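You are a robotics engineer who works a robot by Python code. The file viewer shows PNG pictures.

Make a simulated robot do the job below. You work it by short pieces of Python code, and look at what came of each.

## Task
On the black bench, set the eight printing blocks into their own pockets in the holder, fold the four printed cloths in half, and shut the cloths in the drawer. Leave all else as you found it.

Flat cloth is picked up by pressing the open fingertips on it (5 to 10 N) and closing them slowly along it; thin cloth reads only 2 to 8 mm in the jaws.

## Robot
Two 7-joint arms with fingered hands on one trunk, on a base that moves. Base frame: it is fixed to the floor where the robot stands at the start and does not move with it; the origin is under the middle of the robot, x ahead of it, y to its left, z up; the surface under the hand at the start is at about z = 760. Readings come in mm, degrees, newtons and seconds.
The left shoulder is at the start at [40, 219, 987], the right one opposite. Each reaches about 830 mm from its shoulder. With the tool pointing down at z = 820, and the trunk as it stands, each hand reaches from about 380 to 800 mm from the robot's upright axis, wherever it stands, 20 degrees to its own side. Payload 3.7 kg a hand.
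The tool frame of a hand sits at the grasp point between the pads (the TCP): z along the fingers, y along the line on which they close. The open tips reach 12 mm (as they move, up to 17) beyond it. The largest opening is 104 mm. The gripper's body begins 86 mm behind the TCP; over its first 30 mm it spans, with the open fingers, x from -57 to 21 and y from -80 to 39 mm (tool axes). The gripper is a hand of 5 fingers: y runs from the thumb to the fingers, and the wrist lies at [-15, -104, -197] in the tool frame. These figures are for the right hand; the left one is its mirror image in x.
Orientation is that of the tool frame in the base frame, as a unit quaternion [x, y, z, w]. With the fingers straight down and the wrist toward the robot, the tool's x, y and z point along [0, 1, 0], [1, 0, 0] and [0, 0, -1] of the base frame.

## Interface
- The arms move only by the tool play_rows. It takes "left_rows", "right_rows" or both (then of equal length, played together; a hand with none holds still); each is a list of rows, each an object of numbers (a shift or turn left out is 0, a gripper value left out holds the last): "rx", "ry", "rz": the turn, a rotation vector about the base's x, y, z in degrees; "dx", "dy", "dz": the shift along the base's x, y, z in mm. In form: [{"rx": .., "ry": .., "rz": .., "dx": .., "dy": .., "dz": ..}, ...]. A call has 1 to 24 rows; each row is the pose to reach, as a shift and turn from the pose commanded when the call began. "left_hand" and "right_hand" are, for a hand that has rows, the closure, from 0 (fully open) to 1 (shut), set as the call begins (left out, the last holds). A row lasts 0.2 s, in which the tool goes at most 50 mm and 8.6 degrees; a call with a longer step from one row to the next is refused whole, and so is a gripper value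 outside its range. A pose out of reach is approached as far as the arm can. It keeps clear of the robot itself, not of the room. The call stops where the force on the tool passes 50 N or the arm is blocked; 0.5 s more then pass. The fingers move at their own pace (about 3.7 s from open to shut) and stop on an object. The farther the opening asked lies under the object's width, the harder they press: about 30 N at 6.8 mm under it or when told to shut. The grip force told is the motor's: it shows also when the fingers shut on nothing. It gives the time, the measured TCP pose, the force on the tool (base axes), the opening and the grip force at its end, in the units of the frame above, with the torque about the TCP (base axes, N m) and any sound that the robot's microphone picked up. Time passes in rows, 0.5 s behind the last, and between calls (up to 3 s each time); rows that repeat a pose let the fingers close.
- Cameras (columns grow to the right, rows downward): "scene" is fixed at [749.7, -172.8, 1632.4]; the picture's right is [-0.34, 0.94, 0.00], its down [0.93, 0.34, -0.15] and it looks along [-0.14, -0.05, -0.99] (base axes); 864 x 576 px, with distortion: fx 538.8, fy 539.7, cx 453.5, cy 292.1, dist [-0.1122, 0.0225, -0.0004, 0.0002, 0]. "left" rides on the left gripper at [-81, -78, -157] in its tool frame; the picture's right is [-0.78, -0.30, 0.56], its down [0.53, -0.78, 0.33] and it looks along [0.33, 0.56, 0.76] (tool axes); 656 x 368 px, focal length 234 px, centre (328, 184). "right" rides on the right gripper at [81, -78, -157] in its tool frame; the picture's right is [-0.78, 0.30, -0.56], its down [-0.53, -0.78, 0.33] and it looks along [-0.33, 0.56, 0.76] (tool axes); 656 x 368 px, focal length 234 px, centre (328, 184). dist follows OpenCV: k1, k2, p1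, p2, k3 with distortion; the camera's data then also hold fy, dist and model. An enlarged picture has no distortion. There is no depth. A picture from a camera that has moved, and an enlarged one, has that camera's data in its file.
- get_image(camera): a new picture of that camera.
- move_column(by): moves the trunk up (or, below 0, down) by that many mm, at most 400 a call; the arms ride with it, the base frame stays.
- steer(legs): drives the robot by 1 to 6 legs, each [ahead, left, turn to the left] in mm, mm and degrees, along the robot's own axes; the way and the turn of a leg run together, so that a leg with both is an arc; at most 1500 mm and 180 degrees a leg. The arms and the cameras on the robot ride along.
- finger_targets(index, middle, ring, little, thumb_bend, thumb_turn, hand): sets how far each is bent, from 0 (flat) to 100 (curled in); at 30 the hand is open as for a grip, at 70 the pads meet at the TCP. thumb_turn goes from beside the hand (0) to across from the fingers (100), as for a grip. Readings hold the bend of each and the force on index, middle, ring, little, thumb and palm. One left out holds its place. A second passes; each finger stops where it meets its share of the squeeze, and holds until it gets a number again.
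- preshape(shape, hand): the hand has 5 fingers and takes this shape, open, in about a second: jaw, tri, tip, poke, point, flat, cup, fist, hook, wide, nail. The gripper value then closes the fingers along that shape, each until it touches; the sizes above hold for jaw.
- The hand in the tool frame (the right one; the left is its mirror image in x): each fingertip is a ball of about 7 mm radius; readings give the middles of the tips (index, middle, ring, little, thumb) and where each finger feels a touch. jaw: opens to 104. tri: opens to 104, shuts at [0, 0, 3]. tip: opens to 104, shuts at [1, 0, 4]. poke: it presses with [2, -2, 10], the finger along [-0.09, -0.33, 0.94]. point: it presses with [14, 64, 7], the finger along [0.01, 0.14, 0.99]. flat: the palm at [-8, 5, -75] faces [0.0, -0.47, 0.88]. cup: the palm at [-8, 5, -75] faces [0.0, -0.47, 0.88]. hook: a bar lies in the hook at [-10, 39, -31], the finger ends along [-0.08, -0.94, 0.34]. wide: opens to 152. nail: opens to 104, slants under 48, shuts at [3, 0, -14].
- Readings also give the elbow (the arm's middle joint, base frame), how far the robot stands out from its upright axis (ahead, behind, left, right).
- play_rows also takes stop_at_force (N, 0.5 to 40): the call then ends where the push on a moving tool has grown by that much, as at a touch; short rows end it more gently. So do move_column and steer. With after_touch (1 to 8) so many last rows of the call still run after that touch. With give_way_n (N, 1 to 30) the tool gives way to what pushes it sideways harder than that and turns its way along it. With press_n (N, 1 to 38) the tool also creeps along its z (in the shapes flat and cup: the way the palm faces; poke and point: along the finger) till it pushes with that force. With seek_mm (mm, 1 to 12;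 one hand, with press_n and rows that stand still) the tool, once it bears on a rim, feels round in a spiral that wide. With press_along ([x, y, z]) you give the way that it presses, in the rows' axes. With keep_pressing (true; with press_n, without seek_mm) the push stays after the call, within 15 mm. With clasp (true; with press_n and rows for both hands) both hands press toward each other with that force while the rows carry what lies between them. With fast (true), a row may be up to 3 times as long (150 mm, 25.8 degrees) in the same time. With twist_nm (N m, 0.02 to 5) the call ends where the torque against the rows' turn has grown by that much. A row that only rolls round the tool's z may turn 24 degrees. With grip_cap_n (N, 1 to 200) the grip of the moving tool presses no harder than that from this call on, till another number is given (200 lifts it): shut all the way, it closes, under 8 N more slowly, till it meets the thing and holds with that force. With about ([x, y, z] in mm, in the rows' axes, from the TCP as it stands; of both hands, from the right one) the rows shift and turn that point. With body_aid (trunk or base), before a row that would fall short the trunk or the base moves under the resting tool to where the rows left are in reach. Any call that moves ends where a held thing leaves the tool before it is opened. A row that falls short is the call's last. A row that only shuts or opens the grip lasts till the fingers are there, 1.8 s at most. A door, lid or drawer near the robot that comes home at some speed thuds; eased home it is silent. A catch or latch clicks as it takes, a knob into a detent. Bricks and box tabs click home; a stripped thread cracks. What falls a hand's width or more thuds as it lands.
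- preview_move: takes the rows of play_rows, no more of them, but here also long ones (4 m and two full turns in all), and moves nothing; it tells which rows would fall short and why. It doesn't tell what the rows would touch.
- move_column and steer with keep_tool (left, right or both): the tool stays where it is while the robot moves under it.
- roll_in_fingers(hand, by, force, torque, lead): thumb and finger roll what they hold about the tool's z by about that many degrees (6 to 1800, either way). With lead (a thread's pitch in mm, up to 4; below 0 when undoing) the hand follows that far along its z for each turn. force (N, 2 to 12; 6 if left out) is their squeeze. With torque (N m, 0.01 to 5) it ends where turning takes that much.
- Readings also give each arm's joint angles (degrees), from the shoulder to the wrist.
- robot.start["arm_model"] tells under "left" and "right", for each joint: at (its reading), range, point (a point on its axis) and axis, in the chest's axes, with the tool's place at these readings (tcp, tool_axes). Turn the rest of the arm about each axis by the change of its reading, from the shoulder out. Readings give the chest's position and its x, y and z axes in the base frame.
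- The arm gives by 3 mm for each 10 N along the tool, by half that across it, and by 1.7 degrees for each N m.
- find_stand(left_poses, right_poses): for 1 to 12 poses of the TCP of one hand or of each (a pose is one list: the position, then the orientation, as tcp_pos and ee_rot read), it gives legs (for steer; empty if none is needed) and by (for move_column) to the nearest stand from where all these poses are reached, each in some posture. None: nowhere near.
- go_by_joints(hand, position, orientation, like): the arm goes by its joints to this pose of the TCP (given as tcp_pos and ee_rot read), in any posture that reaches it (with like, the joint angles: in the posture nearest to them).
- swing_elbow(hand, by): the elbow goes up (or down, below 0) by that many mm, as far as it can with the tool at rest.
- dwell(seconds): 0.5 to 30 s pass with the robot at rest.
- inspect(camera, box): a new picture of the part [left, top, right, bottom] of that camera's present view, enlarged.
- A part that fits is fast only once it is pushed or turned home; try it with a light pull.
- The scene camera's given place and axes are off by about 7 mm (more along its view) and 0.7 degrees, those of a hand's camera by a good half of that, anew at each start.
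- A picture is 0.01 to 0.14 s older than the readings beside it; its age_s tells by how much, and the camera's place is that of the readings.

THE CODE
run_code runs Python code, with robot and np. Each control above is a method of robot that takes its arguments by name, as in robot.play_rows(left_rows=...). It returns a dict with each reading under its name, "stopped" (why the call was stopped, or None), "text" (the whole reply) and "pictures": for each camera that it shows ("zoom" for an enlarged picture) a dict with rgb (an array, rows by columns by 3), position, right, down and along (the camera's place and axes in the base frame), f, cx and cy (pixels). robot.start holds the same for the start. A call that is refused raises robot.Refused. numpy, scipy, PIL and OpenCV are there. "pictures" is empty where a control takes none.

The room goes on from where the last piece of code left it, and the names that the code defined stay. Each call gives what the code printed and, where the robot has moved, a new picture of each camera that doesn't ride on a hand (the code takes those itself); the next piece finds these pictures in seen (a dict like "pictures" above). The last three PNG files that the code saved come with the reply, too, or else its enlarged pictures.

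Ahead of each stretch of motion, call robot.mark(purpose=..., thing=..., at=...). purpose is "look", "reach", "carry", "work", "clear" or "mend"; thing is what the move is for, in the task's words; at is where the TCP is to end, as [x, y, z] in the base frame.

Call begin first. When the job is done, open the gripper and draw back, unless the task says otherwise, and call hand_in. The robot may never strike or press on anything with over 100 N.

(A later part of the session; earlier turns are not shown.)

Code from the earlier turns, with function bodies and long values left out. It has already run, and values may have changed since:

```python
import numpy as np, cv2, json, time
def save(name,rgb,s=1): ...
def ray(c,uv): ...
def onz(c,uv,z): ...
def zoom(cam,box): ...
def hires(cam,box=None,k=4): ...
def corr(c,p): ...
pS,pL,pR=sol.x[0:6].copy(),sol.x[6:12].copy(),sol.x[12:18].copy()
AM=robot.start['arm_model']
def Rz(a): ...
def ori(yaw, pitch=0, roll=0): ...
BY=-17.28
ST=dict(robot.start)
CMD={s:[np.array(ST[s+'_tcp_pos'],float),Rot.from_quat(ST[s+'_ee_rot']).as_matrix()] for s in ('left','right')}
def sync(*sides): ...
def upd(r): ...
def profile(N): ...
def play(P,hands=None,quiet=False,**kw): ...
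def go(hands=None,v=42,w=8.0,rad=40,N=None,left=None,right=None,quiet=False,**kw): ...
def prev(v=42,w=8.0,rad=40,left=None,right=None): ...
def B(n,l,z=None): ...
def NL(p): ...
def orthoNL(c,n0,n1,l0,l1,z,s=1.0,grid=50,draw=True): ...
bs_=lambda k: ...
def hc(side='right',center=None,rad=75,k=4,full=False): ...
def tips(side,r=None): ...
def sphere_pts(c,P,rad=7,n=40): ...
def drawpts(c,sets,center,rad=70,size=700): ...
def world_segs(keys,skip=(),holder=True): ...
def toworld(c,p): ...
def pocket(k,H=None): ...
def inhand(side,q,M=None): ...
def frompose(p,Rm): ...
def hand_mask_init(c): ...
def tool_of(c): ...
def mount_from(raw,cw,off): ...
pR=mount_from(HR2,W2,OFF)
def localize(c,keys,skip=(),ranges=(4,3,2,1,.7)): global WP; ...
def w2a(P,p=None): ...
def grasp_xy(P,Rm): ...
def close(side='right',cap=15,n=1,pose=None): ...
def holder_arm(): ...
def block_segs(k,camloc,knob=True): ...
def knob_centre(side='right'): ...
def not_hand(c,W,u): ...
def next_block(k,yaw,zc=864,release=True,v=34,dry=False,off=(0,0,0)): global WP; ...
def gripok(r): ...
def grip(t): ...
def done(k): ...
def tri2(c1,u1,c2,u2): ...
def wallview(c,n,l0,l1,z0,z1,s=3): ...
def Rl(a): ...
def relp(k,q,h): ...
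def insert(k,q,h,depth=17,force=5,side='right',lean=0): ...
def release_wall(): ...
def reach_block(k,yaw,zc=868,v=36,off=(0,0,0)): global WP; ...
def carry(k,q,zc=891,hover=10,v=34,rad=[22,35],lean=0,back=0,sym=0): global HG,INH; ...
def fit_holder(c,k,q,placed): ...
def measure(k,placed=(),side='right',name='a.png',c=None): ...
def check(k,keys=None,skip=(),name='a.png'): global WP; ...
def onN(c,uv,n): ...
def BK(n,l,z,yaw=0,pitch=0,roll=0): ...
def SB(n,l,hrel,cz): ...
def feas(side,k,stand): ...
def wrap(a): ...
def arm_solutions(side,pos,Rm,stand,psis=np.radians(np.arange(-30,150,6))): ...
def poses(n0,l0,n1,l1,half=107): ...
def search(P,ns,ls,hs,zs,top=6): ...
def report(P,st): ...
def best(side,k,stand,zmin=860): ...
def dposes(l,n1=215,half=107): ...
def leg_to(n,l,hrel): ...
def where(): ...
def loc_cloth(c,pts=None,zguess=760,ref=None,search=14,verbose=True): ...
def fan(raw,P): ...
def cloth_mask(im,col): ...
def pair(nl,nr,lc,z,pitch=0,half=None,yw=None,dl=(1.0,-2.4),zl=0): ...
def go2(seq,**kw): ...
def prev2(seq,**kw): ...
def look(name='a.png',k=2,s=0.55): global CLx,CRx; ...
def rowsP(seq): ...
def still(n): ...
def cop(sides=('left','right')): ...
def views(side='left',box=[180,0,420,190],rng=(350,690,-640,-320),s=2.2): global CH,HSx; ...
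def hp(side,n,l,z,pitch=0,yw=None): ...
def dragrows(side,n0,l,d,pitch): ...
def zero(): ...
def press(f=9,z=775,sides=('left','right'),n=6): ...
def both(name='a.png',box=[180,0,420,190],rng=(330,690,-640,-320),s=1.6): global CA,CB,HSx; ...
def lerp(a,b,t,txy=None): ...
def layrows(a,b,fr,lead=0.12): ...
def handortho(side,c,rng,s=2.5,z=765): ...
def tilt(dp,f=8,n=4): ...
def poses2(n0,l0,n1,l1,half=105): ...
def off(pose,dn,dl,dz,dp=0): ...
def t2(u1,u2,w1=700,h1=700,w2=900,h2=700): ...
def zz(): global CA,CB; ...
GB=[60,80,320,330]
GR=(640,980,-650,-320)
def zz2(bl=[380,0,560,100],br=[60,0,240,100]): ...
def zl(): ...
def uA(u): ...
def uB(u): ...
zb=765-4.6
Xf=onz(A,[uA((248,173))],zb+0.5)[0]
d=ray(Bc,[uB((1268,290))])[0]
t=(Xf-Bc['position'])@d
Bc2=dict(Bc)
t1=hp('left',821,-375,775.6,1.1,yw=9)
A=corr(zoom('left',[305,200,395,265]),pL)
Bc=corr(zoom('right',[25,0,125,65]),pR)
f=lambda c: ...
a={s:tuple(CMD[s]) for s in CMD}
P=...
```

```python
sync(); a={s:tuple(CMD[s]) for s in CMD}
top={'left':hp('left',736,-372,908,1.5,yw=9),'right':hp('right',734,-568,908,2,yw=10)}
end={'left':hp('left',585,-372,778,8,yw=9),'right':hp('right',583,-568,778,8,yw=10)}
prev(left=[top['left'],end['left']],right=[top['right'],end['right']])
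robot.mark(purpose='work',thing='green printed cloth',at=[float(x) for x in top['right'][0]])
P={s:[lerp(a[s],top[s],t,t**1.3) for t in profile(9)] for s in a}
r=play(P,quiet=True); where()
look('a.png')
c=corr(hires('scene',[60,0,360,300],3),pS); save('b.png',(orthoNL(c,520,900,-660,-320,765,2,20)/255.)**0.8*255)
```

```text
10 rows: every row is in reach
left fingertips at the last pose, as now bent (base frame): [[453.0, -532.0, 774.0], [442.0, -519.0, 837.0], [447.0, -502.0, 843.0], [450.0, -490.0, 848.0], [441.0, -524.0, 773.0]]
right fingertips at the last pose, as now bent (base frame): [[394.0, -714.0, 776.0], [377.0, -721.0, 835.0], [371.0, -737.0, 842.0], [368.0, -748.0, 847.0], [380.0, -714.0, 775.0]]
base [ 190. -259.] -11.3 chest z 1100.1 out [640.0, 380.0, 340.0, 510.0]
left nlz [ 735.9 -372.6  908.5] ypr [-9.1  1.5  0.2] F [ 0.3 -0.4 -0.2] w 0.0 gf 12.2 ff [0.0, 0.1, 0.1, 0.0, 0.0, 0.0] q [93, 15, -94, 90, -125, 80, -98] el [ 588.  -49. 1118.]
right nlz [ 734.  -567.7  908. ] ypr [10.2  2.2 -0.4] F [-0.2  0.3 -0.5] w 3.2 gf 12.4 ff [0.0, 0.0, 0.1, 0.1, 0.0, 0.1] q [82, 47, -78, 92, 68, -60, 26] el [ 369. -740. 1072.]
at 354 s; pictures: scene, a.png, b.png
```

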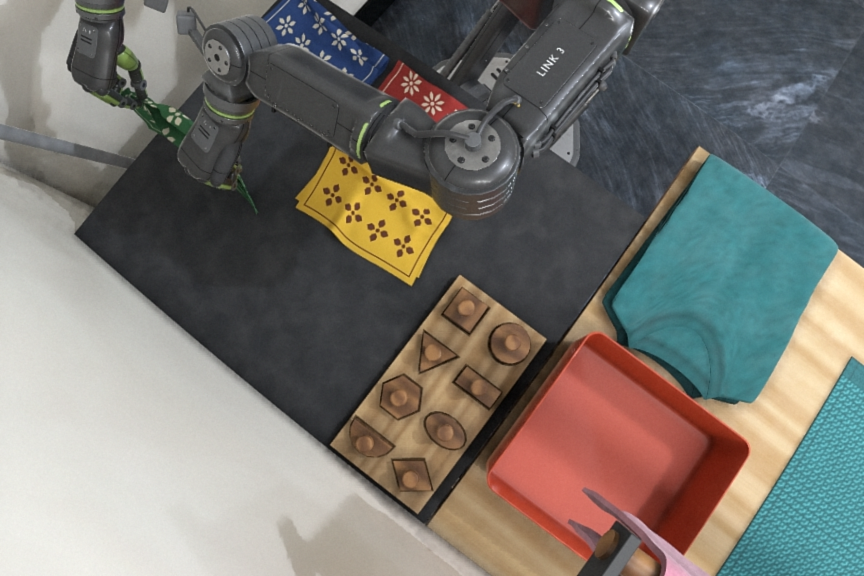

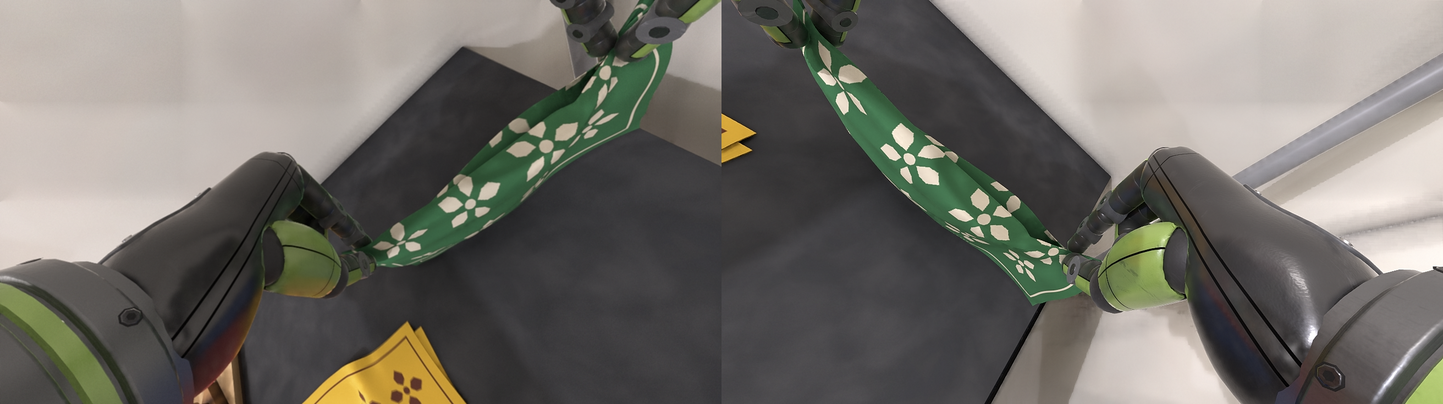

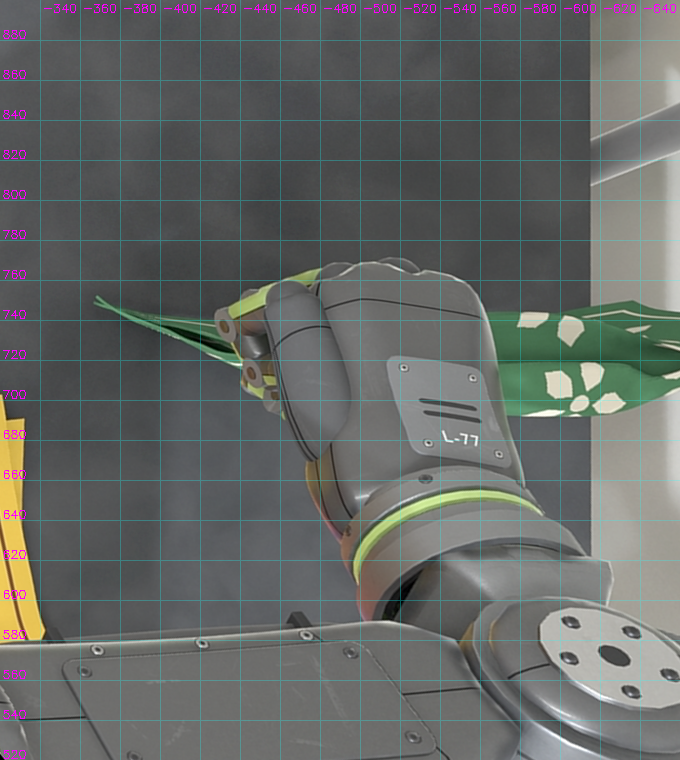

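```python
sync(); a={s:tuple(CMD[s]) for s in CMD}
end={'left':hp('left',585,-365,778,8,yw=9),'right':hp('right',583,-561,778,8,yw=10)}
robot.mark(purpose='work',thing='green printed cloth',at=[float(x) for x in end['right'][0]])
fr=profile(13); P={}
for s in a:
    rows=layrows(a[s],end[s],fr,lead=0.09); l0=NL(a[s][0])[1]; l1=NL(end[s][0])[1]
    P[s]=[(B(NL(p)[0],l0+(l1-l0)*min(1,t*4),p[2]),Rm) for (p,Rm),t in zip(rows,fr)]
r=play(P,quiet=True); where()
look('a.png')
G2=[120,0,400,250]
c=corr(hires('scene',G2,3),pS); save('b.png',(orthoNL(c,480,780,-650,-300,763,2.2,20)/255.)**0.8*255)
```

```text
base [ 190. -259.] -11.3 chest z 1099.8 out [480.0, 380.0, 320.0, 580.0]
left nlz [ 584.5 -364.2  777.8] ypr [-8.8  7.5  1.2] F [ 0.6 -0.7  0.6] w 0.0 gf 12.2 ff [0.1, 0.0, 0.1, 0.1, 0.0, 0.1] q [79, 10, -108, 114, -149, 95, -66] el [ 581.  -76. 1035.]
right nlz [ 582.7 -560.6  777.7] ypr [10.1  7.8 -1.4] F [ 0.3 -0.2  0.5] w 3.2 gf 12.1 ff [0.0, 0.0, 0.0, 0.0, 0.0, 0.0] q [58, 68, -83, 124, 30, -46, 54] el [ 245. -786. 1030.]
at 357 s; pictures: scene, a.png, b.png
```

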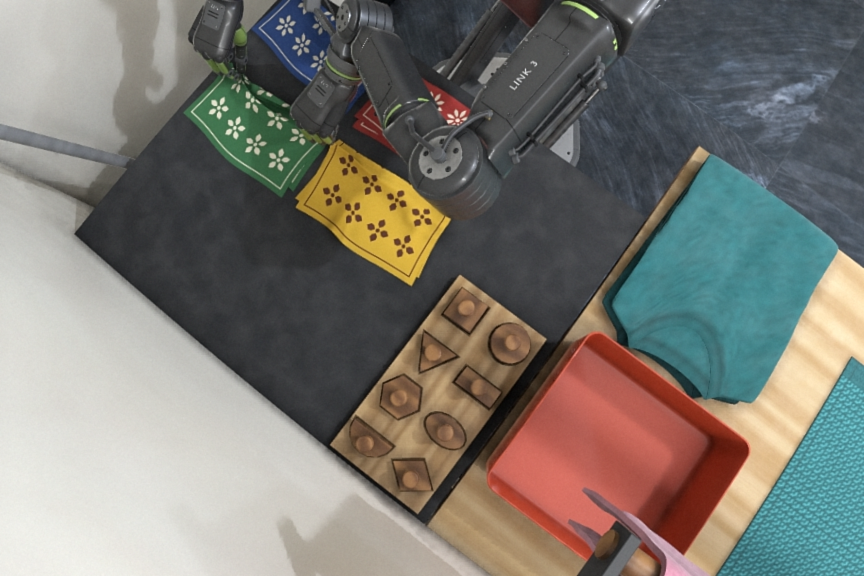

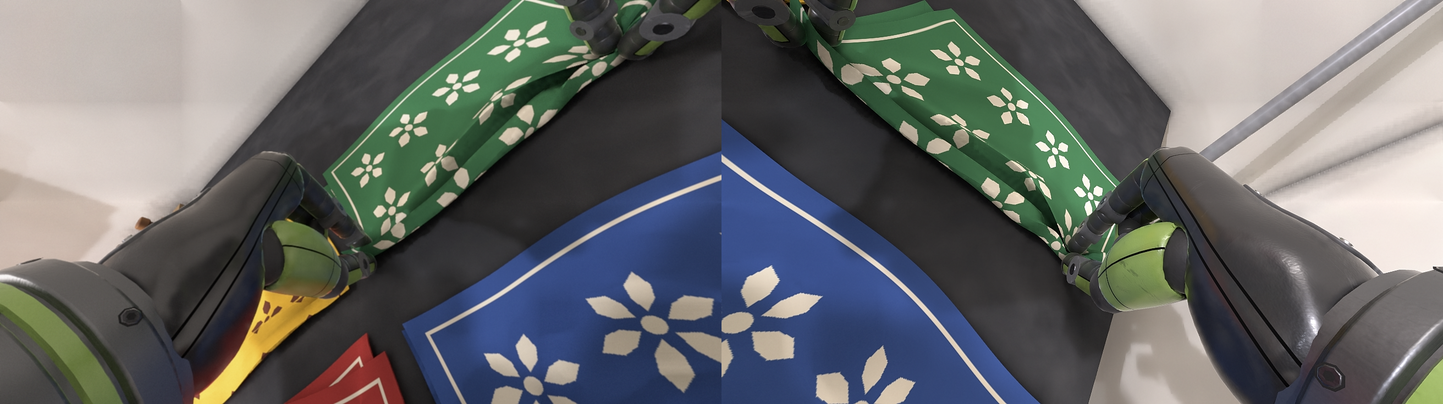

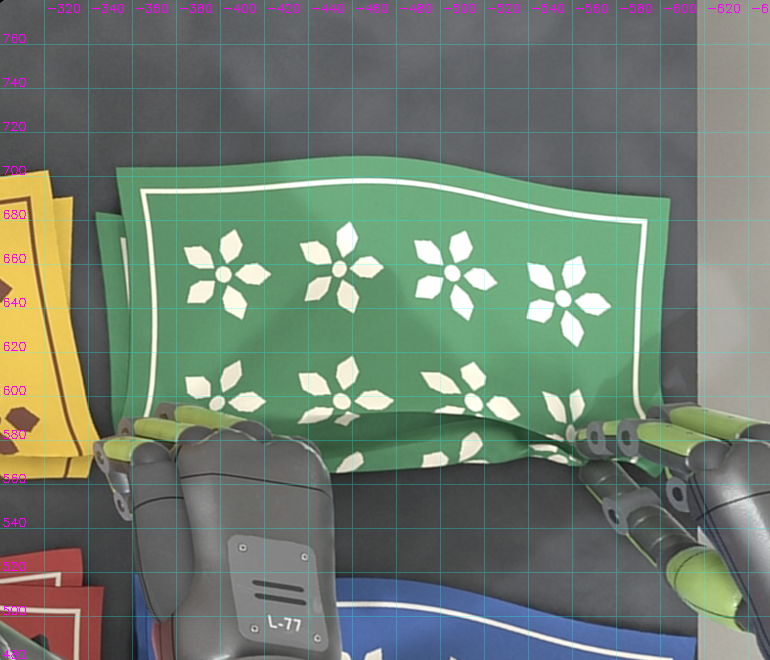

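```python
sync(); a={s:tuple(CMD[s]) for s in CMD}
robot.mark(purpose='clear',thing='green printed cloth',at=[float(x) for x in off(a['right'],-4,6,45)[0]])
P={s:[off(a[s],*d) for d in ((-1,0,0),(-3,0,0.5),(-6,0,2),(-8,0,7),(-9,1,17),(-7,4,33),(-4,6,45))] for s in a}
r=play(P,hands={'left':0.6,'right':0.6},quiet=True); where()
look('a.png')
c=corr(hires('scene',[120,0,560,330],2),pS); save('b.png',(orthoNL(c,340,780,-650,-50,763,1.8,20)/255.)**0.8*255)
```

```text
base [ 190. -259.] -11.3 chest z 1099.8 out [480.0, 380.0, 330.0, 580.0]
left nlz [ 580.9 -358.7  823.5] ypr [-8.8  7.4  1.2] F [ 0.4 -0.6  0. ] w 39.1 gf 0.1 ff [0.1, 0.0, 0.0, 0.1, 0.0, 0.0] q [84, 11, -104, 119, -143, 99, -68] el [ 585.  -70. 1061.]
right nlz [ 578.9 -554.6  823.2] ypr [10.1  7.7 -1.3] F [-0.  -0.2 -0.6] w 42.0 gf 0.1 ff [0.0, 0.0, 0.0, 0.0, 0.1, 0.1] q [62, 70, -80, 129, 38, -52, 52] el [ 243. -789. 1045.]
at 360 s; pictures: scene, a.png, b.png
```

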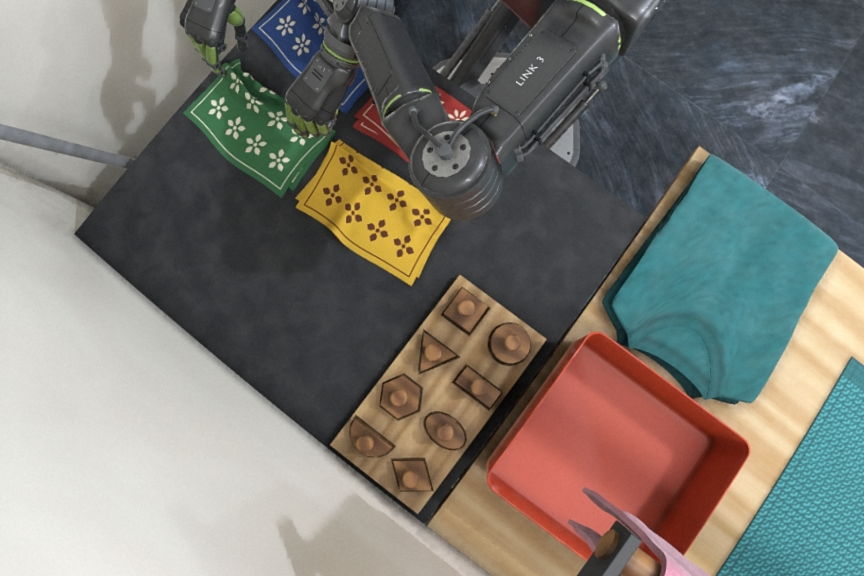

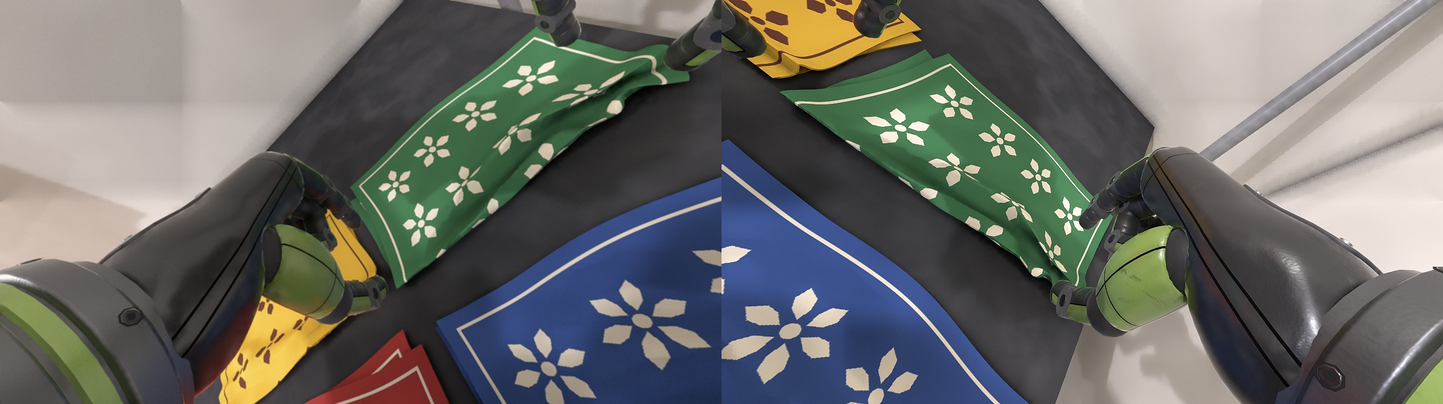

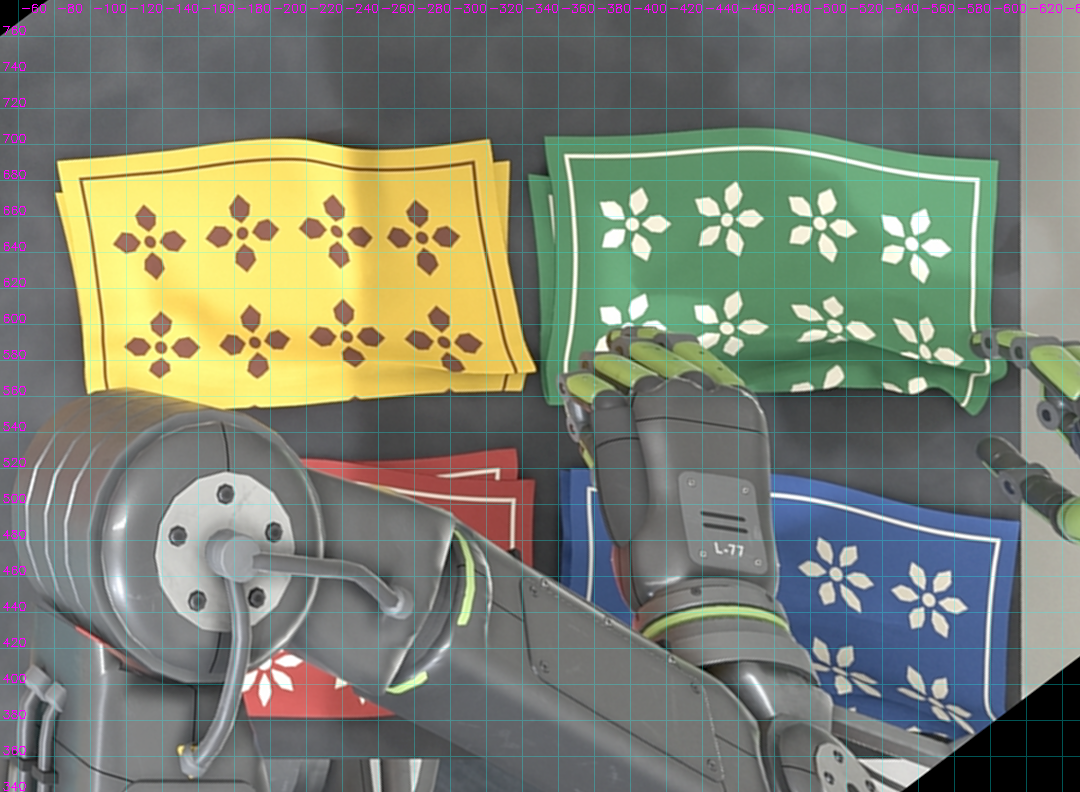

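```python
def lay_poses(lc,n0,n1,p0,p1,half=102,zt=900,zl=785,ze=658,yw=9):
    return [(side,hp(side,n,lc+sg*half,z,pt,yw)) for side,sg in (('left',1),('right',-1)) for n,z,pt in ((n0,zl,p0),((n0+n1)/2,(zl+ze)/2,(p0+p1)/2),(n1,ze,p1))]
def pick_poses(n,ll,lr,yw=9):
    return [(side,hp(side,n_,l,z,pt,yw)) for side,l in (('left',ll),('right',lr)) for n_,z,pt in ((n,773,0),(n+20,910,0))]
def best(side,k,stand,zmin=860):
    o=arm_solutions(side,k[0],k[1],stand)
    if o is None: return -99,None,None
    Q,EL,m=o; n=len(m)//2; Q,EL,m=Q[:n],EL[:n],m[:n]
    E=np.array([NL(e) for e in EL]); ok=(EL[:,2]>zmin)|(E[:,0]<150)&(EL[:,2]>800); ok&=E[:,1]>-795
    m=np.where(ok,m,-50); i=m.argmax(); return float(m[i]),Q[i],EL[i]
ns=[-200,-160,-130,-100,-70]; ls=[-260,-220]; hs=[-15,-8,0,8]; zs=[1000,1050,1100,1150]
for nm,P_ in (('toward L',lay_poses(-130,340,210,5,5)),('toward R',lay_poses(-335,340,210,5,5)),('toward C',lay_poses(-230,340,210,5,5)),('away L',lay_poses(-130,205,335,15,20)),('away R',lay_poses(-335,205,335,15,20)),('pick red',pick_poses(392,-116,-322)),('pick blue',pick_poses(390,-378,-580)),('pick yellow',pick_poses(568,-115,-320)),('pick green',pick_poses(568,-368,-565))):
    print(nm,search(P_,ns,ls,hs,zs,4))
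```

```text
toward L [(9.9, -200, -260, 8, 1000), (7.5, -200, -260, 0, 1000), (6.6, -200, -220, 8, 1000), (6.3, -160, -260, 8, 1000)]
toward R [(16.4, -200, -220, -8, 1000), (15.1, -200, -220, -15, 1000), (14.7, -200, -220, 0, 1000), (14.2, -200, -220, 8, 1050)]
toward C [(9.5, -200, -220, 8, 1000), (6.7, -200, -220, 0, 1000), (6.5, -200, -260, 8, 1000), (4.4, -160, -220, 8, 1000)]
away L [(7.3, -200, -260, -15, 1150), (5.5, -160, -260, -8, 1150), (5.2, -100, -260, 8, 1150), (5.2, -130, -260, 0, 1150)]
away R [(16.3, -200, -220, -15, 1150), (15.6, -200, -220, -8, 1150), (14.7, -160, -220, -15, 1150), (13.8, -200, -220, 0, 1150)]
pick red [(41.9, -160, -220, 0, 1000), (41.6, -160, -260, 0, 1000), (39.3, -160, -260, 8, 1050), (38.3, -160, -260, 8, 1000)]
pick blue [(37.5, -100, -260, -15, 1000), (37.0, -130, -260, -15, 1000), (36.7, -130, -260, -15, 1050), (36.3, -70, -260, -15, 1000)]
pick yellow [(29.5, -70, -220, 0, 1100), (28.8, -70, -220, 0, 1050), (27.6, -70, -260, 0, 1100), (27.0, -70, -220, 0, 1000)]
pick green [(19.0, -70, -260, -8, 1100), (18.2, -70, -260, -8, 1050), (15.9, -70, -260, -8, 1000), (15.4, -70, -260, -8, 1150)]
at 360 s; pictures: none, as the robot has not moved
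```

```python
def mm(P_,st):
    S=SB(*st); return min(best(side,k,S)[0] for side,k in P_)
for st in [(-100,-260,0,1100),(-130,-260,0,1100),(-130,-260,0,1000),(-160,-260,0,1050),(-200,-260,0,1050),(-130,-260,0,1200)]:
    print('stand',st)
    for n,z in ((210,658),(270,720),(335,790),(335,658),(205,790),(335,900),(205,900)):
        row=[]
        for pt in (-30,-20,-10,0,10,20,30):
            row.append([round(min(best(side,hp(side,n,lc+sg*102,z,pt,9),SB(*st))[0] for side,sg in (('left',1),('right',-1)))) for lc in (-130,-335)])
        print('  ',n,z,row)
```

```text
stand (-100, -260, 0, 1100)
   210 658 [[29, 28], [22, 22], [6, 12], [-1, 4], [9, 15], [18, 18], [23, 22]]
   270 720 [[33, 33], [25, 25], [19, 18], [6, 13], [-2, 5], [10, 12], [15, 15]]
   335 790 [[34, 42], [34, 33], [26, 25], [19, 19], [7, 14], [-2, 6], [9, 12]]
   335 658 [[33, 37], [36, 38], [23, 24], [6, 10], [-3, 0], [9, 12], [27, 29]]
   205 790 [[14, 13], [6, 6], [0, -1], [-5, -6], [-7, -8], [-7, -7], [-3, -4]]
   335 900 [[33, 40], [31, 31], [23, 22], [15, 14], [8, 7], [3, 2], [0, -1]]
   205 900 [[11, 10], [3, 2], [-4, -5], [-11, -12], [-99, -99], [-99, -99], [-99, -99]]
stand (-130, -260, 0, 1100)
   210 658 [[34, 34], [26, 27], [10, 15], [-1, 5], [5, 7], [21, 20], [25, 24]]
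   270 720 [[38, 39], [32, 31], [25, 24], [9, 14], [-1, 5], [6, 10], [19, 18]]
   335 790 [[29, 40], [37, 40], [32, 32], [26, 25], [9, 15], [-1, 5], [5, 12]]
   335 658 [[27, 32], [34, 38], [28, 28], [9, 13], [-2, 1], [7, 9], [24, 26]]
   205 790 [[20, 19], [12, 12], [6, 5], [0, 0], [-3, -3], [-3, -4], [-1, -2]]
   335 900 [[29, 40], [35, 38], [29, 29], [21, 21], [14, 14], [9, 8], [1, 5]]
   205 900 [[18, 17], [9, 9], [2, 1], [-6, -6], [-12, -13], [-16, -99], [-99, -99]]
stand (-130, -260, 0, 1000)
   210 658 [[23, 23], [16, 15], [9, 9], [5, 4], [-7, 2], [3, 2], [5, 5]]
   270 720 [[33, 33], [24, 24], [17, 16], [10, 9], [5, 5], [-6, 2], [3, 2]]
   335 790 [[29, 40], [35, 38], [29, 29], [21, 21], [15, 14], [10, 9], [-3, 6]]
   335 658 [[29, 38], [37, 42], [35, 34], [21, 24], [5, 11], [-5, 2], [10, 3]]
   205 790 [[17, 17], [9, 9], [2, 1], [-5, -6], [-11, -12], [-15, -99], [-16, -99]]
   335 900 [[26, 34], [31, 38], [33, 33], [24, 24], [16, 16], [9, 8], [4, 3]]
   205 900 [[22, 22], [15, 14], [7, 6], [-1, -2], [-9, -10], [-15, -99], [-99, -99]]
stand (-160, -260, 0, 1050)
   210 658 [[34, 34], [27, 26], [20, 20], [4, 11], [-4, 3], [12, 7], [18, 17]]
   270 720 [[35, 42], [34, 33], [26, 25], [19, 19], [4, 11], [-4, 3], [12, 10]]
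   335 790 [[25, 36], [33, 42], [37, 37], [29, 29], [20, 22], [4, 11], [-4, 1]]
   335 658 [[23, 30], [33, 37], [36, 35], [18, 20], [2, 7], [-1, -2], [14, 11]]
   205 790 [[24, 24], [16, 15], [9, 8], [2, 1], [-3, -4], [-5, -6], [-5, -6]]
   335 900 [[24, 35], [29, 41], [36, 37], [29, 28], [21, 20], [14, 14], [8, 9]]
   205 900 [[26, 25], [17, 17], [9, 8], [1, 1], [-6, -7], [-12, -13], [-15, -99]]
stand (-200, -260, 0, 1050)
   210 658 [[37, 43], [35, 34], [25, 27], [8, 14], [-4, 4], [7, 3], [22, 16]]
   270 720 [[28, 38], [37, 43], [35, 34], [23, 26], [7, 13], [-5, 3], [8, 8]]
   335 790 [[18, 28], [26, 35], [36, 42], [38, 37], [23, 24], [6, 12], [-5, 1]]
   335 658 [[15, 21], [25, 30], [32, 36], [24, 25], [6, 9], [-3, -1], [11, 10]]
   205 790 [[34, 33], [25, 24], [17, 16], [10, 9], [5, 4], [1, 1], [1, 0]]
   335 900 [[18, 27], [24, 35], [31, 41], [38, 38], [30, 29], [23, 23], [8, 14]]
   205 900 [[34, 34], [26, 25], [17, 17], [9, 9], [2, 1], [-4, -5], [-8, -9]]
stand (-130, -260, 0, 1200)
   210 658 [[35, 35], [18, 20], [2, 6], [0, 7], [15, 20], [35, 37], [36, 41]]
   270 720 [[34, 38], [33, 31], [14, 17], [0, 4], [2, 9], [18, 23], [38, 38]]
   335 790 [[29, 34], [35, 40], [31, 29], [12, 16], [-1, 4], [3, 10], [19, 24]]
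   335 658 [[13, 19], [22, 27], [20, 21], [2, 5], [3, 8], [21, 26], [28, 33]]
   205 790 [[29, 29], [22, 22], [13, 16], [0, 8], [3, 12], [14, 13], [18, 17]]
   335 900 [[29, 40], [37, 40], [32, 31], [25, 24], [11, 16], [-1, 7], [4, 14]]
   205 900 [[20, 19], [12, 11], [5, 4], [-1, -1], [-4, -5], [-5, -5], [-2, -3]]
at 360 s; pictures: none, as the robot has not moved
```

```python
def sols(side,k,stand):
    out=[]
    s=1 if side=='left' else -1
    o=arm_solutions(side,k[0],k[1],stand,psis=np.radians(np.arange(-60,170,5)))
    if o is None: return []
    Q,EL,m=o; n=len(m)//2; Q,EL=Q[:n],EL[:n]; rg=np.array(AM[side]['range'])
    Q2=Q.copy(); Q2[:,4]=wrap(Q[:,4]+180); Q2[:,5]=-Q[:,5]; Q2[:,6]=wrap(Q[:,6]+180)
    res=[]
    for QQ in (Q,Q2):
        mg=np.minimum(QQ-rg[:,0],rg[:,1]-QQ); mg[:,3]=np.minimum(144-QQ[:,3],(QQ[:,3]-20)*0.6); m=mg.min(1)
        E=np.array([np.r_[NL(e),e[2]] for e in EL]); m=np.where(E[:,1]>-795,m,-50); i=m.argmax(); res.append((round(float(m[i])),QQ[i].round().astype(int).tolist(),E[i].round().astype(int).tolist()))
    return res
for side,lh,yw in (('left',-200,-10),('right',-255,10)):
  for st in [(-100,-260,-4,1100),(-200,-260,-4,1100)]:
    print(side,st)
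    for n,pt in ((383,70),(383,55),(280,55),(280,40),(180,40),(100,40),(100,25),(100,55)):
        k=(B(n,lh,661),Rl(pt)@ori(BY)); k=(k[0],Rz(yw)@k[1])
        w=k[0]+k[1]@np.array([15*(1 if side=='left' else -1),-104.5,-197.3])
        print('  ',n,pt,'wrist',np.r_[NL(w),w[2]].round(),sols(side,k,SB(*st)))
```

```text
left (-100, -260, -4, 1100)
   383 70 wrist [ 168. -147.  630.] [(29, [-3, 8, -31, 69, 35, 50, -27], [-43, -12, 783]), (29, [6, 18, -54, 69, -118, -61, 141], [5, 33, 796])]
   383 55 wrist [ 167. -147.  689.] [(39, [-1, 19, -43, 86, 78, 40, -59], [-30, 43, 795]), (39, [-1, 19, -43, 86, -102, -40, 121], [-30, 43, 795])]
   280 55 wrist [  64. -147.  689.] [(46, [-12, 24, -51, 96, 76, 51, -62], [-86, 76, 808]), (46, [-12, 24, -51, 96, -104, -51, 118], [-86, 76, 808])]
   280 40 wrist [  79. -149.  745.] [(36, [-22, 15, -33, 108, 101, 30, -96], [-142, 34, 807]), (36, [-22, 15, -33, 108, -79, -30, 84], [-142, 34, 807])]
   180 40 wrist [ -21. -149.  745.] [(31, [-33, 22, -43, 113, 85, 41, -82], [-188, 73, 841]), (31, [-33, 22, -43, 113, -95, -41, 98], [-188, 73, 841])]
   100 40 wrist [-101. -149.  745.] [(32, [-34, 30, -58, 112, 78, 59, -76], [-185, 108, 858]), (32, [-34, 30, -58, 112, -102, -59, 104], [-185, 108, 858])]
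   100 25 wrist [ -73. -154.  796.] [(21, [-43, 23, -45, 123, 101, 45, -102], [-232, 80, 874]), (21, [-43, 23, -45, 123, -79, -45, 78], [-232, 80, 874])]
   100 55 wrist [-116. -147.  689.] [(41, [-25, 30, -68, 98, 65, 74, -61], [-149, 104, 838]), (41, [-25, 30, -68, 98, -115, -74, 119], [-149, 104, 838])]
left (-200, -260, -4, 1100)
   383 70 wrist [ 168. -147.  630.] [(17, [11, -5, -9, 48, 4, 47, -7], [-67, -80, 794]), (17, [18, 9, -46, 48, -128, -55, 155], [-31, -18, 805])]
   383 55 wrist [ 167. -147.  689.] [(29, [9, 6, -27, 68, 54, 25, -42], [-79, -24, 790]), (29, [9, 6, -27, 68, -126, -25, 138], [-79, -24, 790])]
   280 55 wrist [  64. -147.  689.] [(40, [-1, 19, -43, 86, 78, 40, -59], [-132, 44, 795]), (40, [-1, 19, -43, 86, -102, -40, 121], [-132, 44, 795])]
   280 40 wrist [  79. -149.  745.] [(45, [3, 24, -47, 97, 119, 40, -93], [-111, 67, 804]), (46, [3, 24, -47, 97, -61, -40, 87], [-111, 67, 804])]
   180 40 wrist [ -21. -149.  745.] [(36, [-22, 15, -33, 108, 101, 30, -96], [-242, 34, 807]), (36, [-22, 15, -33, 108, -79, -30, 84], [-242, 34, 807])]
   100 40 wrist [-101. -149.  745.] [(32, [-32, 20, -39, 112, 87, 37, -84], [-286, 60, 835]), (32, [-32, 20, -39, 112, -93, -37, 96], [-286, 60, 835])]
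   100 25 wrist [ -73. -154.  796.] [(22, [-41, 0, -22, 122, 138, 25, -149], [-338, -39, 847]), (22, [-41, 0, -22, 122, -42, -25, 31], [-338, -39, 847])]
   100 55 wrist [-116. -147.  689.] [(45, [-19, 27, -57, 99, 71, 60, -62], [-220, 93, 823]), (45, [-19, 27, -57, 99, -109, -60, 118], [-220, 93, 823])]
right (-100, -260, -4, 1100)
   383 70 wrist [ 168. -308.  630.] [(22, [8, 0, -48, 56, -136, -54, 146], [-21, -470, 787]), (22, [8, 0, -48, 56, 44, 54, -34], [-21, -470, 787])]
   383 55 wrist [ 167. -308.  689.] [(33, [15, 11, -66, 75, -91, -49, 116], [8, -530, 797]), (33, [15, 11, -66, 75, 89, 49, -64], [8, -530, 797])]
   280 55 wrist [  64. -308.  689.] [(41, [7, 18, -76, 88, -91, -61, 111], [-40, -562, 794]), (41, [7, 18, -76, 88, 89, 61, -69], [-40, -562, 794])]
   280 40 wrist [  79. -306.  745.] [(44, [21, 21, -89, 99, -58, -69, 97], [25, -585, 817]), (44, [17, 21, -84, 99, 119, 65, -86], [7, -583, 810])]
   180 40 wrist [ -21. -306.  745.] [(38, [-20, 16, -58, 106, -88, -46, 89], [-177, -547, 805]), (38, [-20, 16, -58, 106, 92, 46, -91], [-177, -547, 805])]
   100 40 wrist [-101. -306.  745.] [(37, [-25, 21, -67, 107, -98, -56, 95], [-205, -569, 823]), (37, [-25, 21, -67, 107, 82, 56, -85], [-205, -569, 823])]
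   100 25 wrist [ -73. -301.  796.] [(27, [-37, 13, -53, 117, -76, -43, 66], [-256, -525, 842]), (27, [-37, 13, -53, 117, 104, 43, -114], [-256, -525, 842])]
   100 55 wrist [-116. -308.  689.] [(44, [-18, 21, -76, 93, -113, -70, 113], [-170, -570, 809]), (44, [-18, 21, -76, 93, 67, 70, -67], [-170, -570, 809])]
right (-200, -260, -4, 1100)
   383 70 wrist [ 168. -308.  630.] [(1, [26, -14, -27, 21, -162, -59, 165], [-23, -404, 832]), (1, [25, -22, 17, 21, -31, 60, -5], [-27, -377, 839])]
   383 55 wrist [ 167. -308.  689.] [(20, [20, -2, -47, 53, -113, -34, 132], [-51, -464, 808]), (20, [20, -2, -47, 53, 67, 34, -48], [-51, -464, 808])]
   280 55 wrist [  64. -308.  689.] [(33, [14, 11, -66, 76, -91, -49, 116], [-94, -531, 797]), (33, [14, 11, -66, 76, 89, 49, -64], [-94, -531, 797])]
   280 40 wrist [  79. -306.  745.] [(40, [33, 17, -88, 87, -49, -61, 101], [-12, -568, 841]), (39, [23, 16, -74, 87, 125, 52, -87], [-55, -557, 816])]
   180 40 wrist [ -21. -306.  745.] [(44, [21, 21, -89, 99, -58, -69, 97], [-75, -585, 817]), (44, [17, 21, -84, 99, 119, 65, -86], [-93, -583, 810])]
   100 40 wrist [-101. -306.  745.] [(39, [-16, 16, -59, 105, -84, -47, 87], [-256, -549, 800]), (39, [-16, 16, -59, 105, 96, 47, -93], [-256, -549, 800])]
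   100 25 wrist [ -73. -301.  796.] [(31, [-20, 10, -50, 113, -55, -46, 54], [-276, -513, 800]), (31, [-20, 10, -50, 113, 125, 46, -126], [-276, -513, 800])]
   100 55 wrist [-116. -308.  689.] [(44, [1, 21, -82, 93, -95, -69, 110], [-175, -575, 796]), (44, [1, 21, -82, 93, 85, 69, -70], [-175, -575, 796])]
at 360 s; pictures: none, as the robot has not moved
```

```python
robot.mark(purpose='reach',thing='drawer',at=[float(x) for x in B(385,-235,661)])
lg=leg_to(-100,-255,-4); print(lg); t0_=ST['clock']
r=upd(robot.steer(legs=[lg])); sync(); where(); print(ST['clock']-t0_, r['text'][:200])
look('a.png')
c=corr(hires('scene',None,2),pS); save('b.png',(orthoNL(c,100,1000,-700,200,762,1.1,50)/255.)**0.8*255)
```

```text
[-287.7, -34.8, 7.3]
base [-104. -254.] -2.9 chest z 1099.9 out [480.0, 380.0, 330.0, 580.0]
left nlz [ 299.9 -303.5  823.8] ypr [-0.9  7.8  1.3] F [ 0.5 -0.3  0.4] w 39.1 gf 0.1 ff [0.0, 0.0, 0.1, 0.0, 0.2, 0.0] q [84, 11, -104, 119, -144, 99, -68] el [ 266.  -18. 1061.]
right nlz [ 324.  -497.9  823.5] ypr [17.8  7.8 -1.3] F [ 0.1  0.  -0.6] w 42.0 gf 0.1 ff [0.0, 0.0, 0.0, 0.1, 0.1, 0.0] q [62, 70, -80, 129, 38, -52, 52] el [  25. -776. 1045.]
2.5 clock: 362.1
left_tcp_pos: [196.2, -378.9, 823.8]
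left_ee_rot: [0.808, 0.586, 0.049, 0.048]
left_wrist_force: [0.4, -0.4, 0.4]
left_wrist_torque: [0.06, 0.09, 0.0]
left_grip_width: 39.1
left_gripper_f
at 362 s; pictures: scene, a.png, b.png
```

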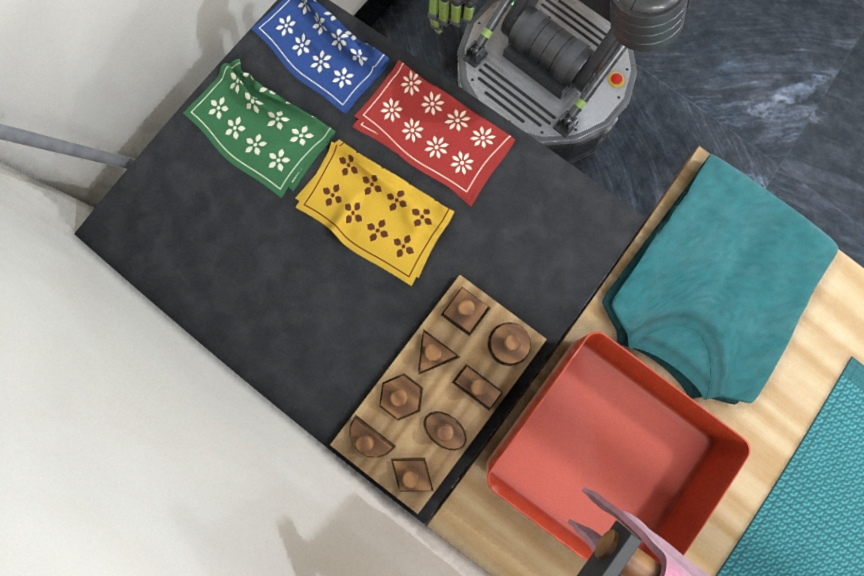

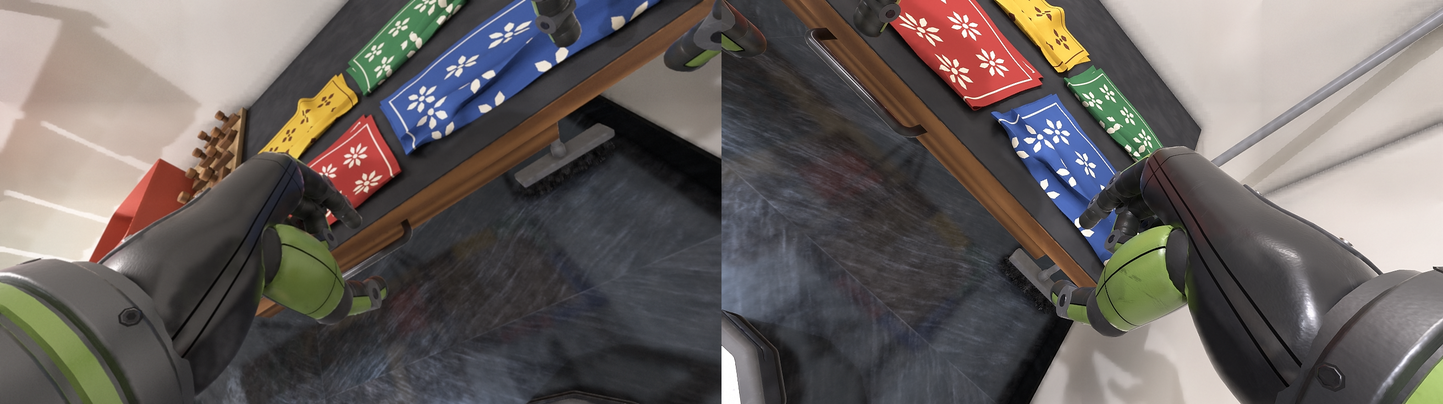

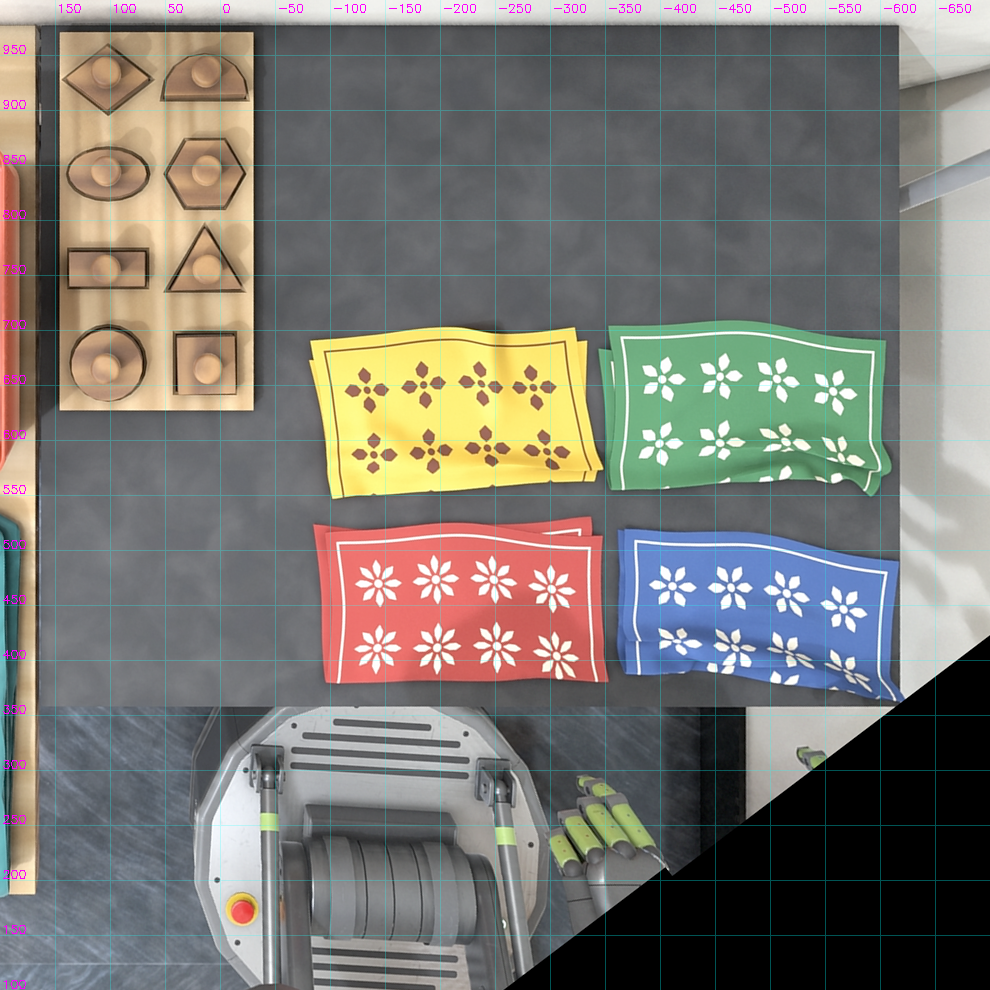

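```python
A=corr(hires('left',[290,170,410,270],6),pL); Bc=corr(hires('right',[60,10,210,140],5),pR)
print(A['rgb'].shape,Bc['rgb'].shape)
H=max(A['rgb'].shape[0],Bc['rgb'].shape[0]); pad=lambda im: np.pad(im,((0,H-im.shape[0]),(0,0),(0,0)))
save('b.png',(np.hstack([pad(A['rgb']),pad(Bc['rgb'])])/255.)**0.55*255)
```

```text
(602, 726, 3) (652, 752, 3)
at 362 s; pictures: b.png
```

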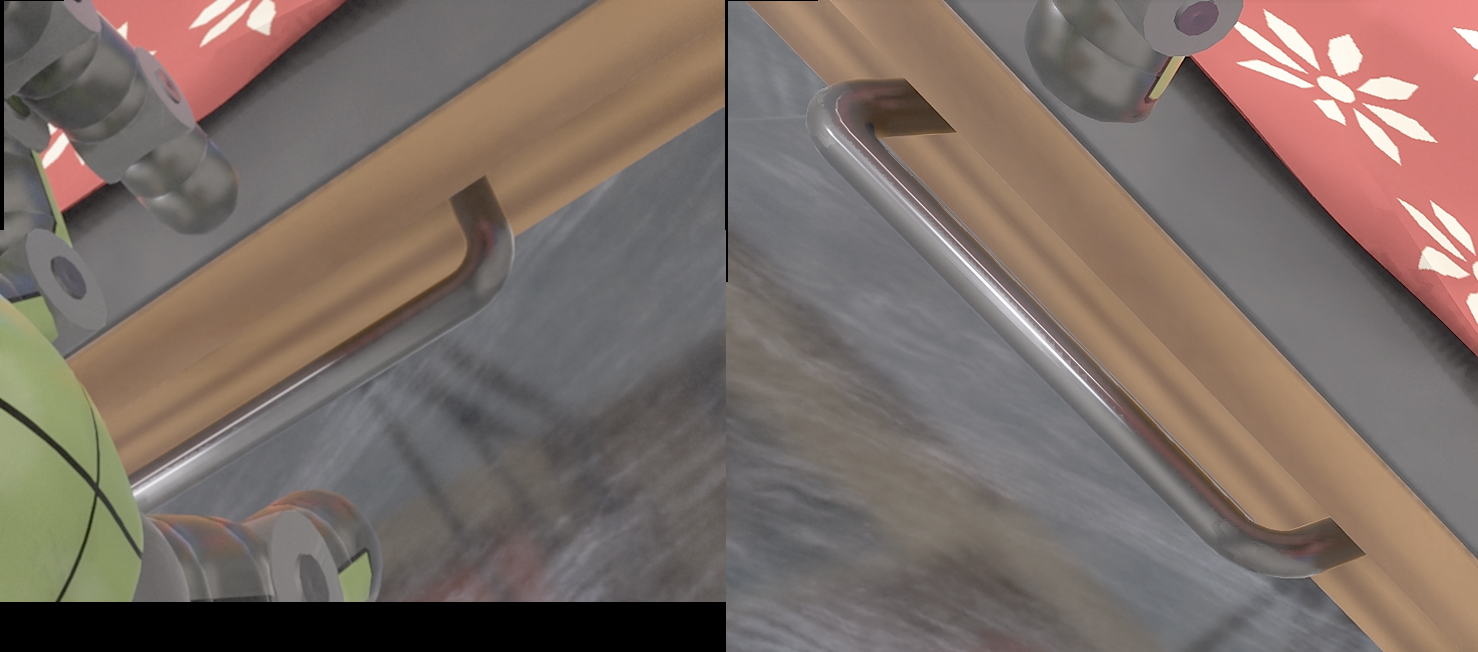

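```python
X,e=tri2(A,(490,281),Bc,(1258-726,562)); print('corner',np.r_[NL(X),X[2]].round(1),e)
X,e=tri2(A,(468,187),Bc,(1349-726,536)); print('post at edge',np.r_[NL(X),X[2]].round(1),e)
for z in (650,660,670,680):
    print(z,[NL(p).round().tolist() for p in onz(Bc,[(822-726,118),(1000-726,302),(1258-726,562)],z)],[NL(p).round().tolist() for p in onz(A,[(140,497),(330,381),(490,281)],z)])
def hk(n,l,z,pt,yw=0): return (B(n,l,z),Rz(yw)@Rl(pt)@ori(BY))
pre=hk(305,-240,690,60,3); lft=hp('left',385,-105,850,0,9)
mid=hk(285,-400,770,30,8)
r=prev(left=[lft],right=[mid,pre])
r=prev(right=[mid,pre,hk(390,-240,661,60,3)],left=[lft])
print(r['text'])
```

```text
corner [ 391.6 -282.9  646.6] 0.3820586979831063
post at edge [ 407.4 -293.8  664.3] 1.382837922692879
650 [[390.0, -139.0], [390.0, -197.0], [390.0, -285.0]] [[389.0, -159.0], [389.0, -230.0], [389.0, -284.0]]
660 [[385.0, -149.0], [384.0, -205.0], [384.0, -290.0]] [[383.0, -166.0], [383.0, -235.0], [383.0, -287.0]]
670 [[379.0, -159.0], [378.0, -213.0], [379.0, -295.0]] [[378.0, -174.0], [377.0, -240.0], [377.0, -290.0]]
680 [[373.0, -169.0], [373.0, -221.0], [373.0, -301.0]] [[372.0, -181.0], [371.0, -245.0], [371.0, -294.0]]
9 rows: every row is in reach
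left fingertips at the last pose, as now bent (base frame): [[362.0, -227.0, 845.0], [337.0, -206.0, 896.0], [342.0, -189.0, 904.0], [345.0, -179.0, 911.0], [311.0, -202.0, 846.0]]
right fingertips at the last pose, as now bent (base frame): [[238.0, -325.0, 712.0], [177.0, -319.0, 710.0], [164.0, -332.0, 712.0], [156.0, -342.0, 714.0], [209.0, -318.0, 663.0]]
11 rows: every row is in reach
left fingertips at the last pose, as now bent (base frame): [[362.0, -227.0, 845.0], [337.0, -206.0, 896.0], [342.0, -189.0, 904.0], [345.0, -179.0, 911.0], [311.0, -202.0, 846.0]]
right fingertips at the last pose, as now bent (base frame): [[319.0, -350.0, 683.0], [258.0, -344.0, 681.0], [245.0, -357.0, 683.0], [237.0, -367.0, 685.0], [290.0, -343.0, 634.0]]
every row is in reach
left fingertips at the last pose, as now bent (base frame): [[362.0, -227.0, 845.0], [337.0, -206.0, 896.0], [342.0, -189.0, 904.0], [345.0, -179.0, 911.0], [311.0, -202.0, 846.0]]
right fingertips at the last pose, as now bent (base frame): [[319.0, -350.0, 683.0], [258.0, -344.0, 681.0], [245.0, -357.0, 683.0], [237.0, -367.0, 685.0], [290.0, -343.0, 634.0]]
at 362 s; pictures: scene
```

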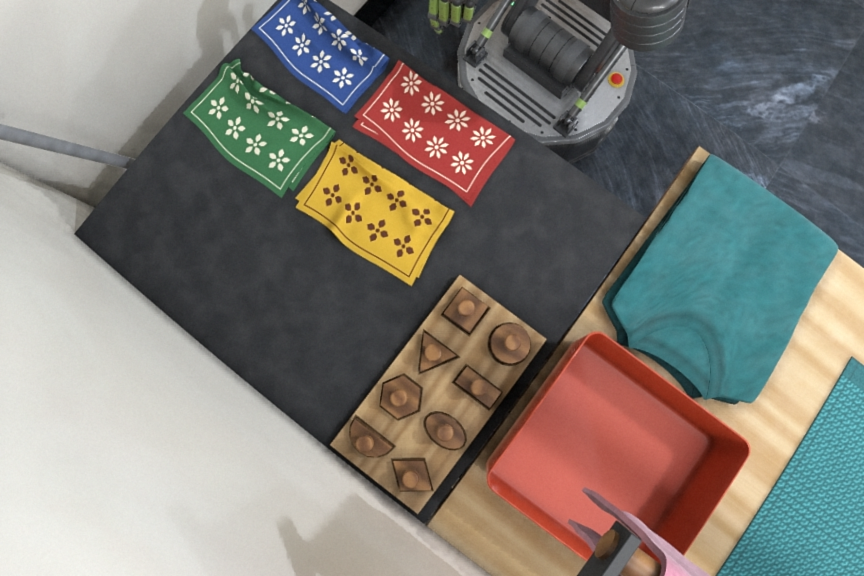

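```python
upd(robot.preshape(shape='jaw',hand='right')); sync()
pre=hk(298,-238,682,60,3); mid=hk(268,-410,775,28,8)
r=go(left=[lft],right=[mid,pre],hands={'right':0.6},quiet=True,grip_cap_n=200); where()
print(ST['right_fingertips'])
look('a.png')
Bc=corr(hires('right',[150,100,500,368],3),pR); save('b.png',(Bc['rgb']/255.)**0.6*255)
```

```text
base [-104. -254.] -2.9 chest z 1099.7 out [520.0, 380.0, 530.0, 330.0]
left nlz [ 385.3 -104.8  849.5] ypr [-9.   0.3 -0.2] F [ 0.1 -0.5  0.2] w 39.1 gf 0.1 ff [0.1, 0.1, 0.1, 0.0, 0.1, 0.1] q [94, 53, -105, 121, -131, 64, -106] el [ 170.  190. 1108.]
right nlz [ 298.5 -239.5  682.2] ypr [ 2.6 60.2  0.1] F [-0.3 -1.6 -2.4] w 40.7 gf 0.1 ff [0.0, 0.2, 0.1, 0.1, 0.0, 0.0] q [22, 12, -94, 83, -78, -84, 111] el [  37. -532.  807.]
[[5.8, 27.7, 3.8], [-10.9, 27.9, 4.0], [-26.7, 28.5, -0.4], [-42.3, 30.2, -11.3], [-1.3, -28.2, 3.0]]
at 366 s; pictures: scene, a.png, b.png
```

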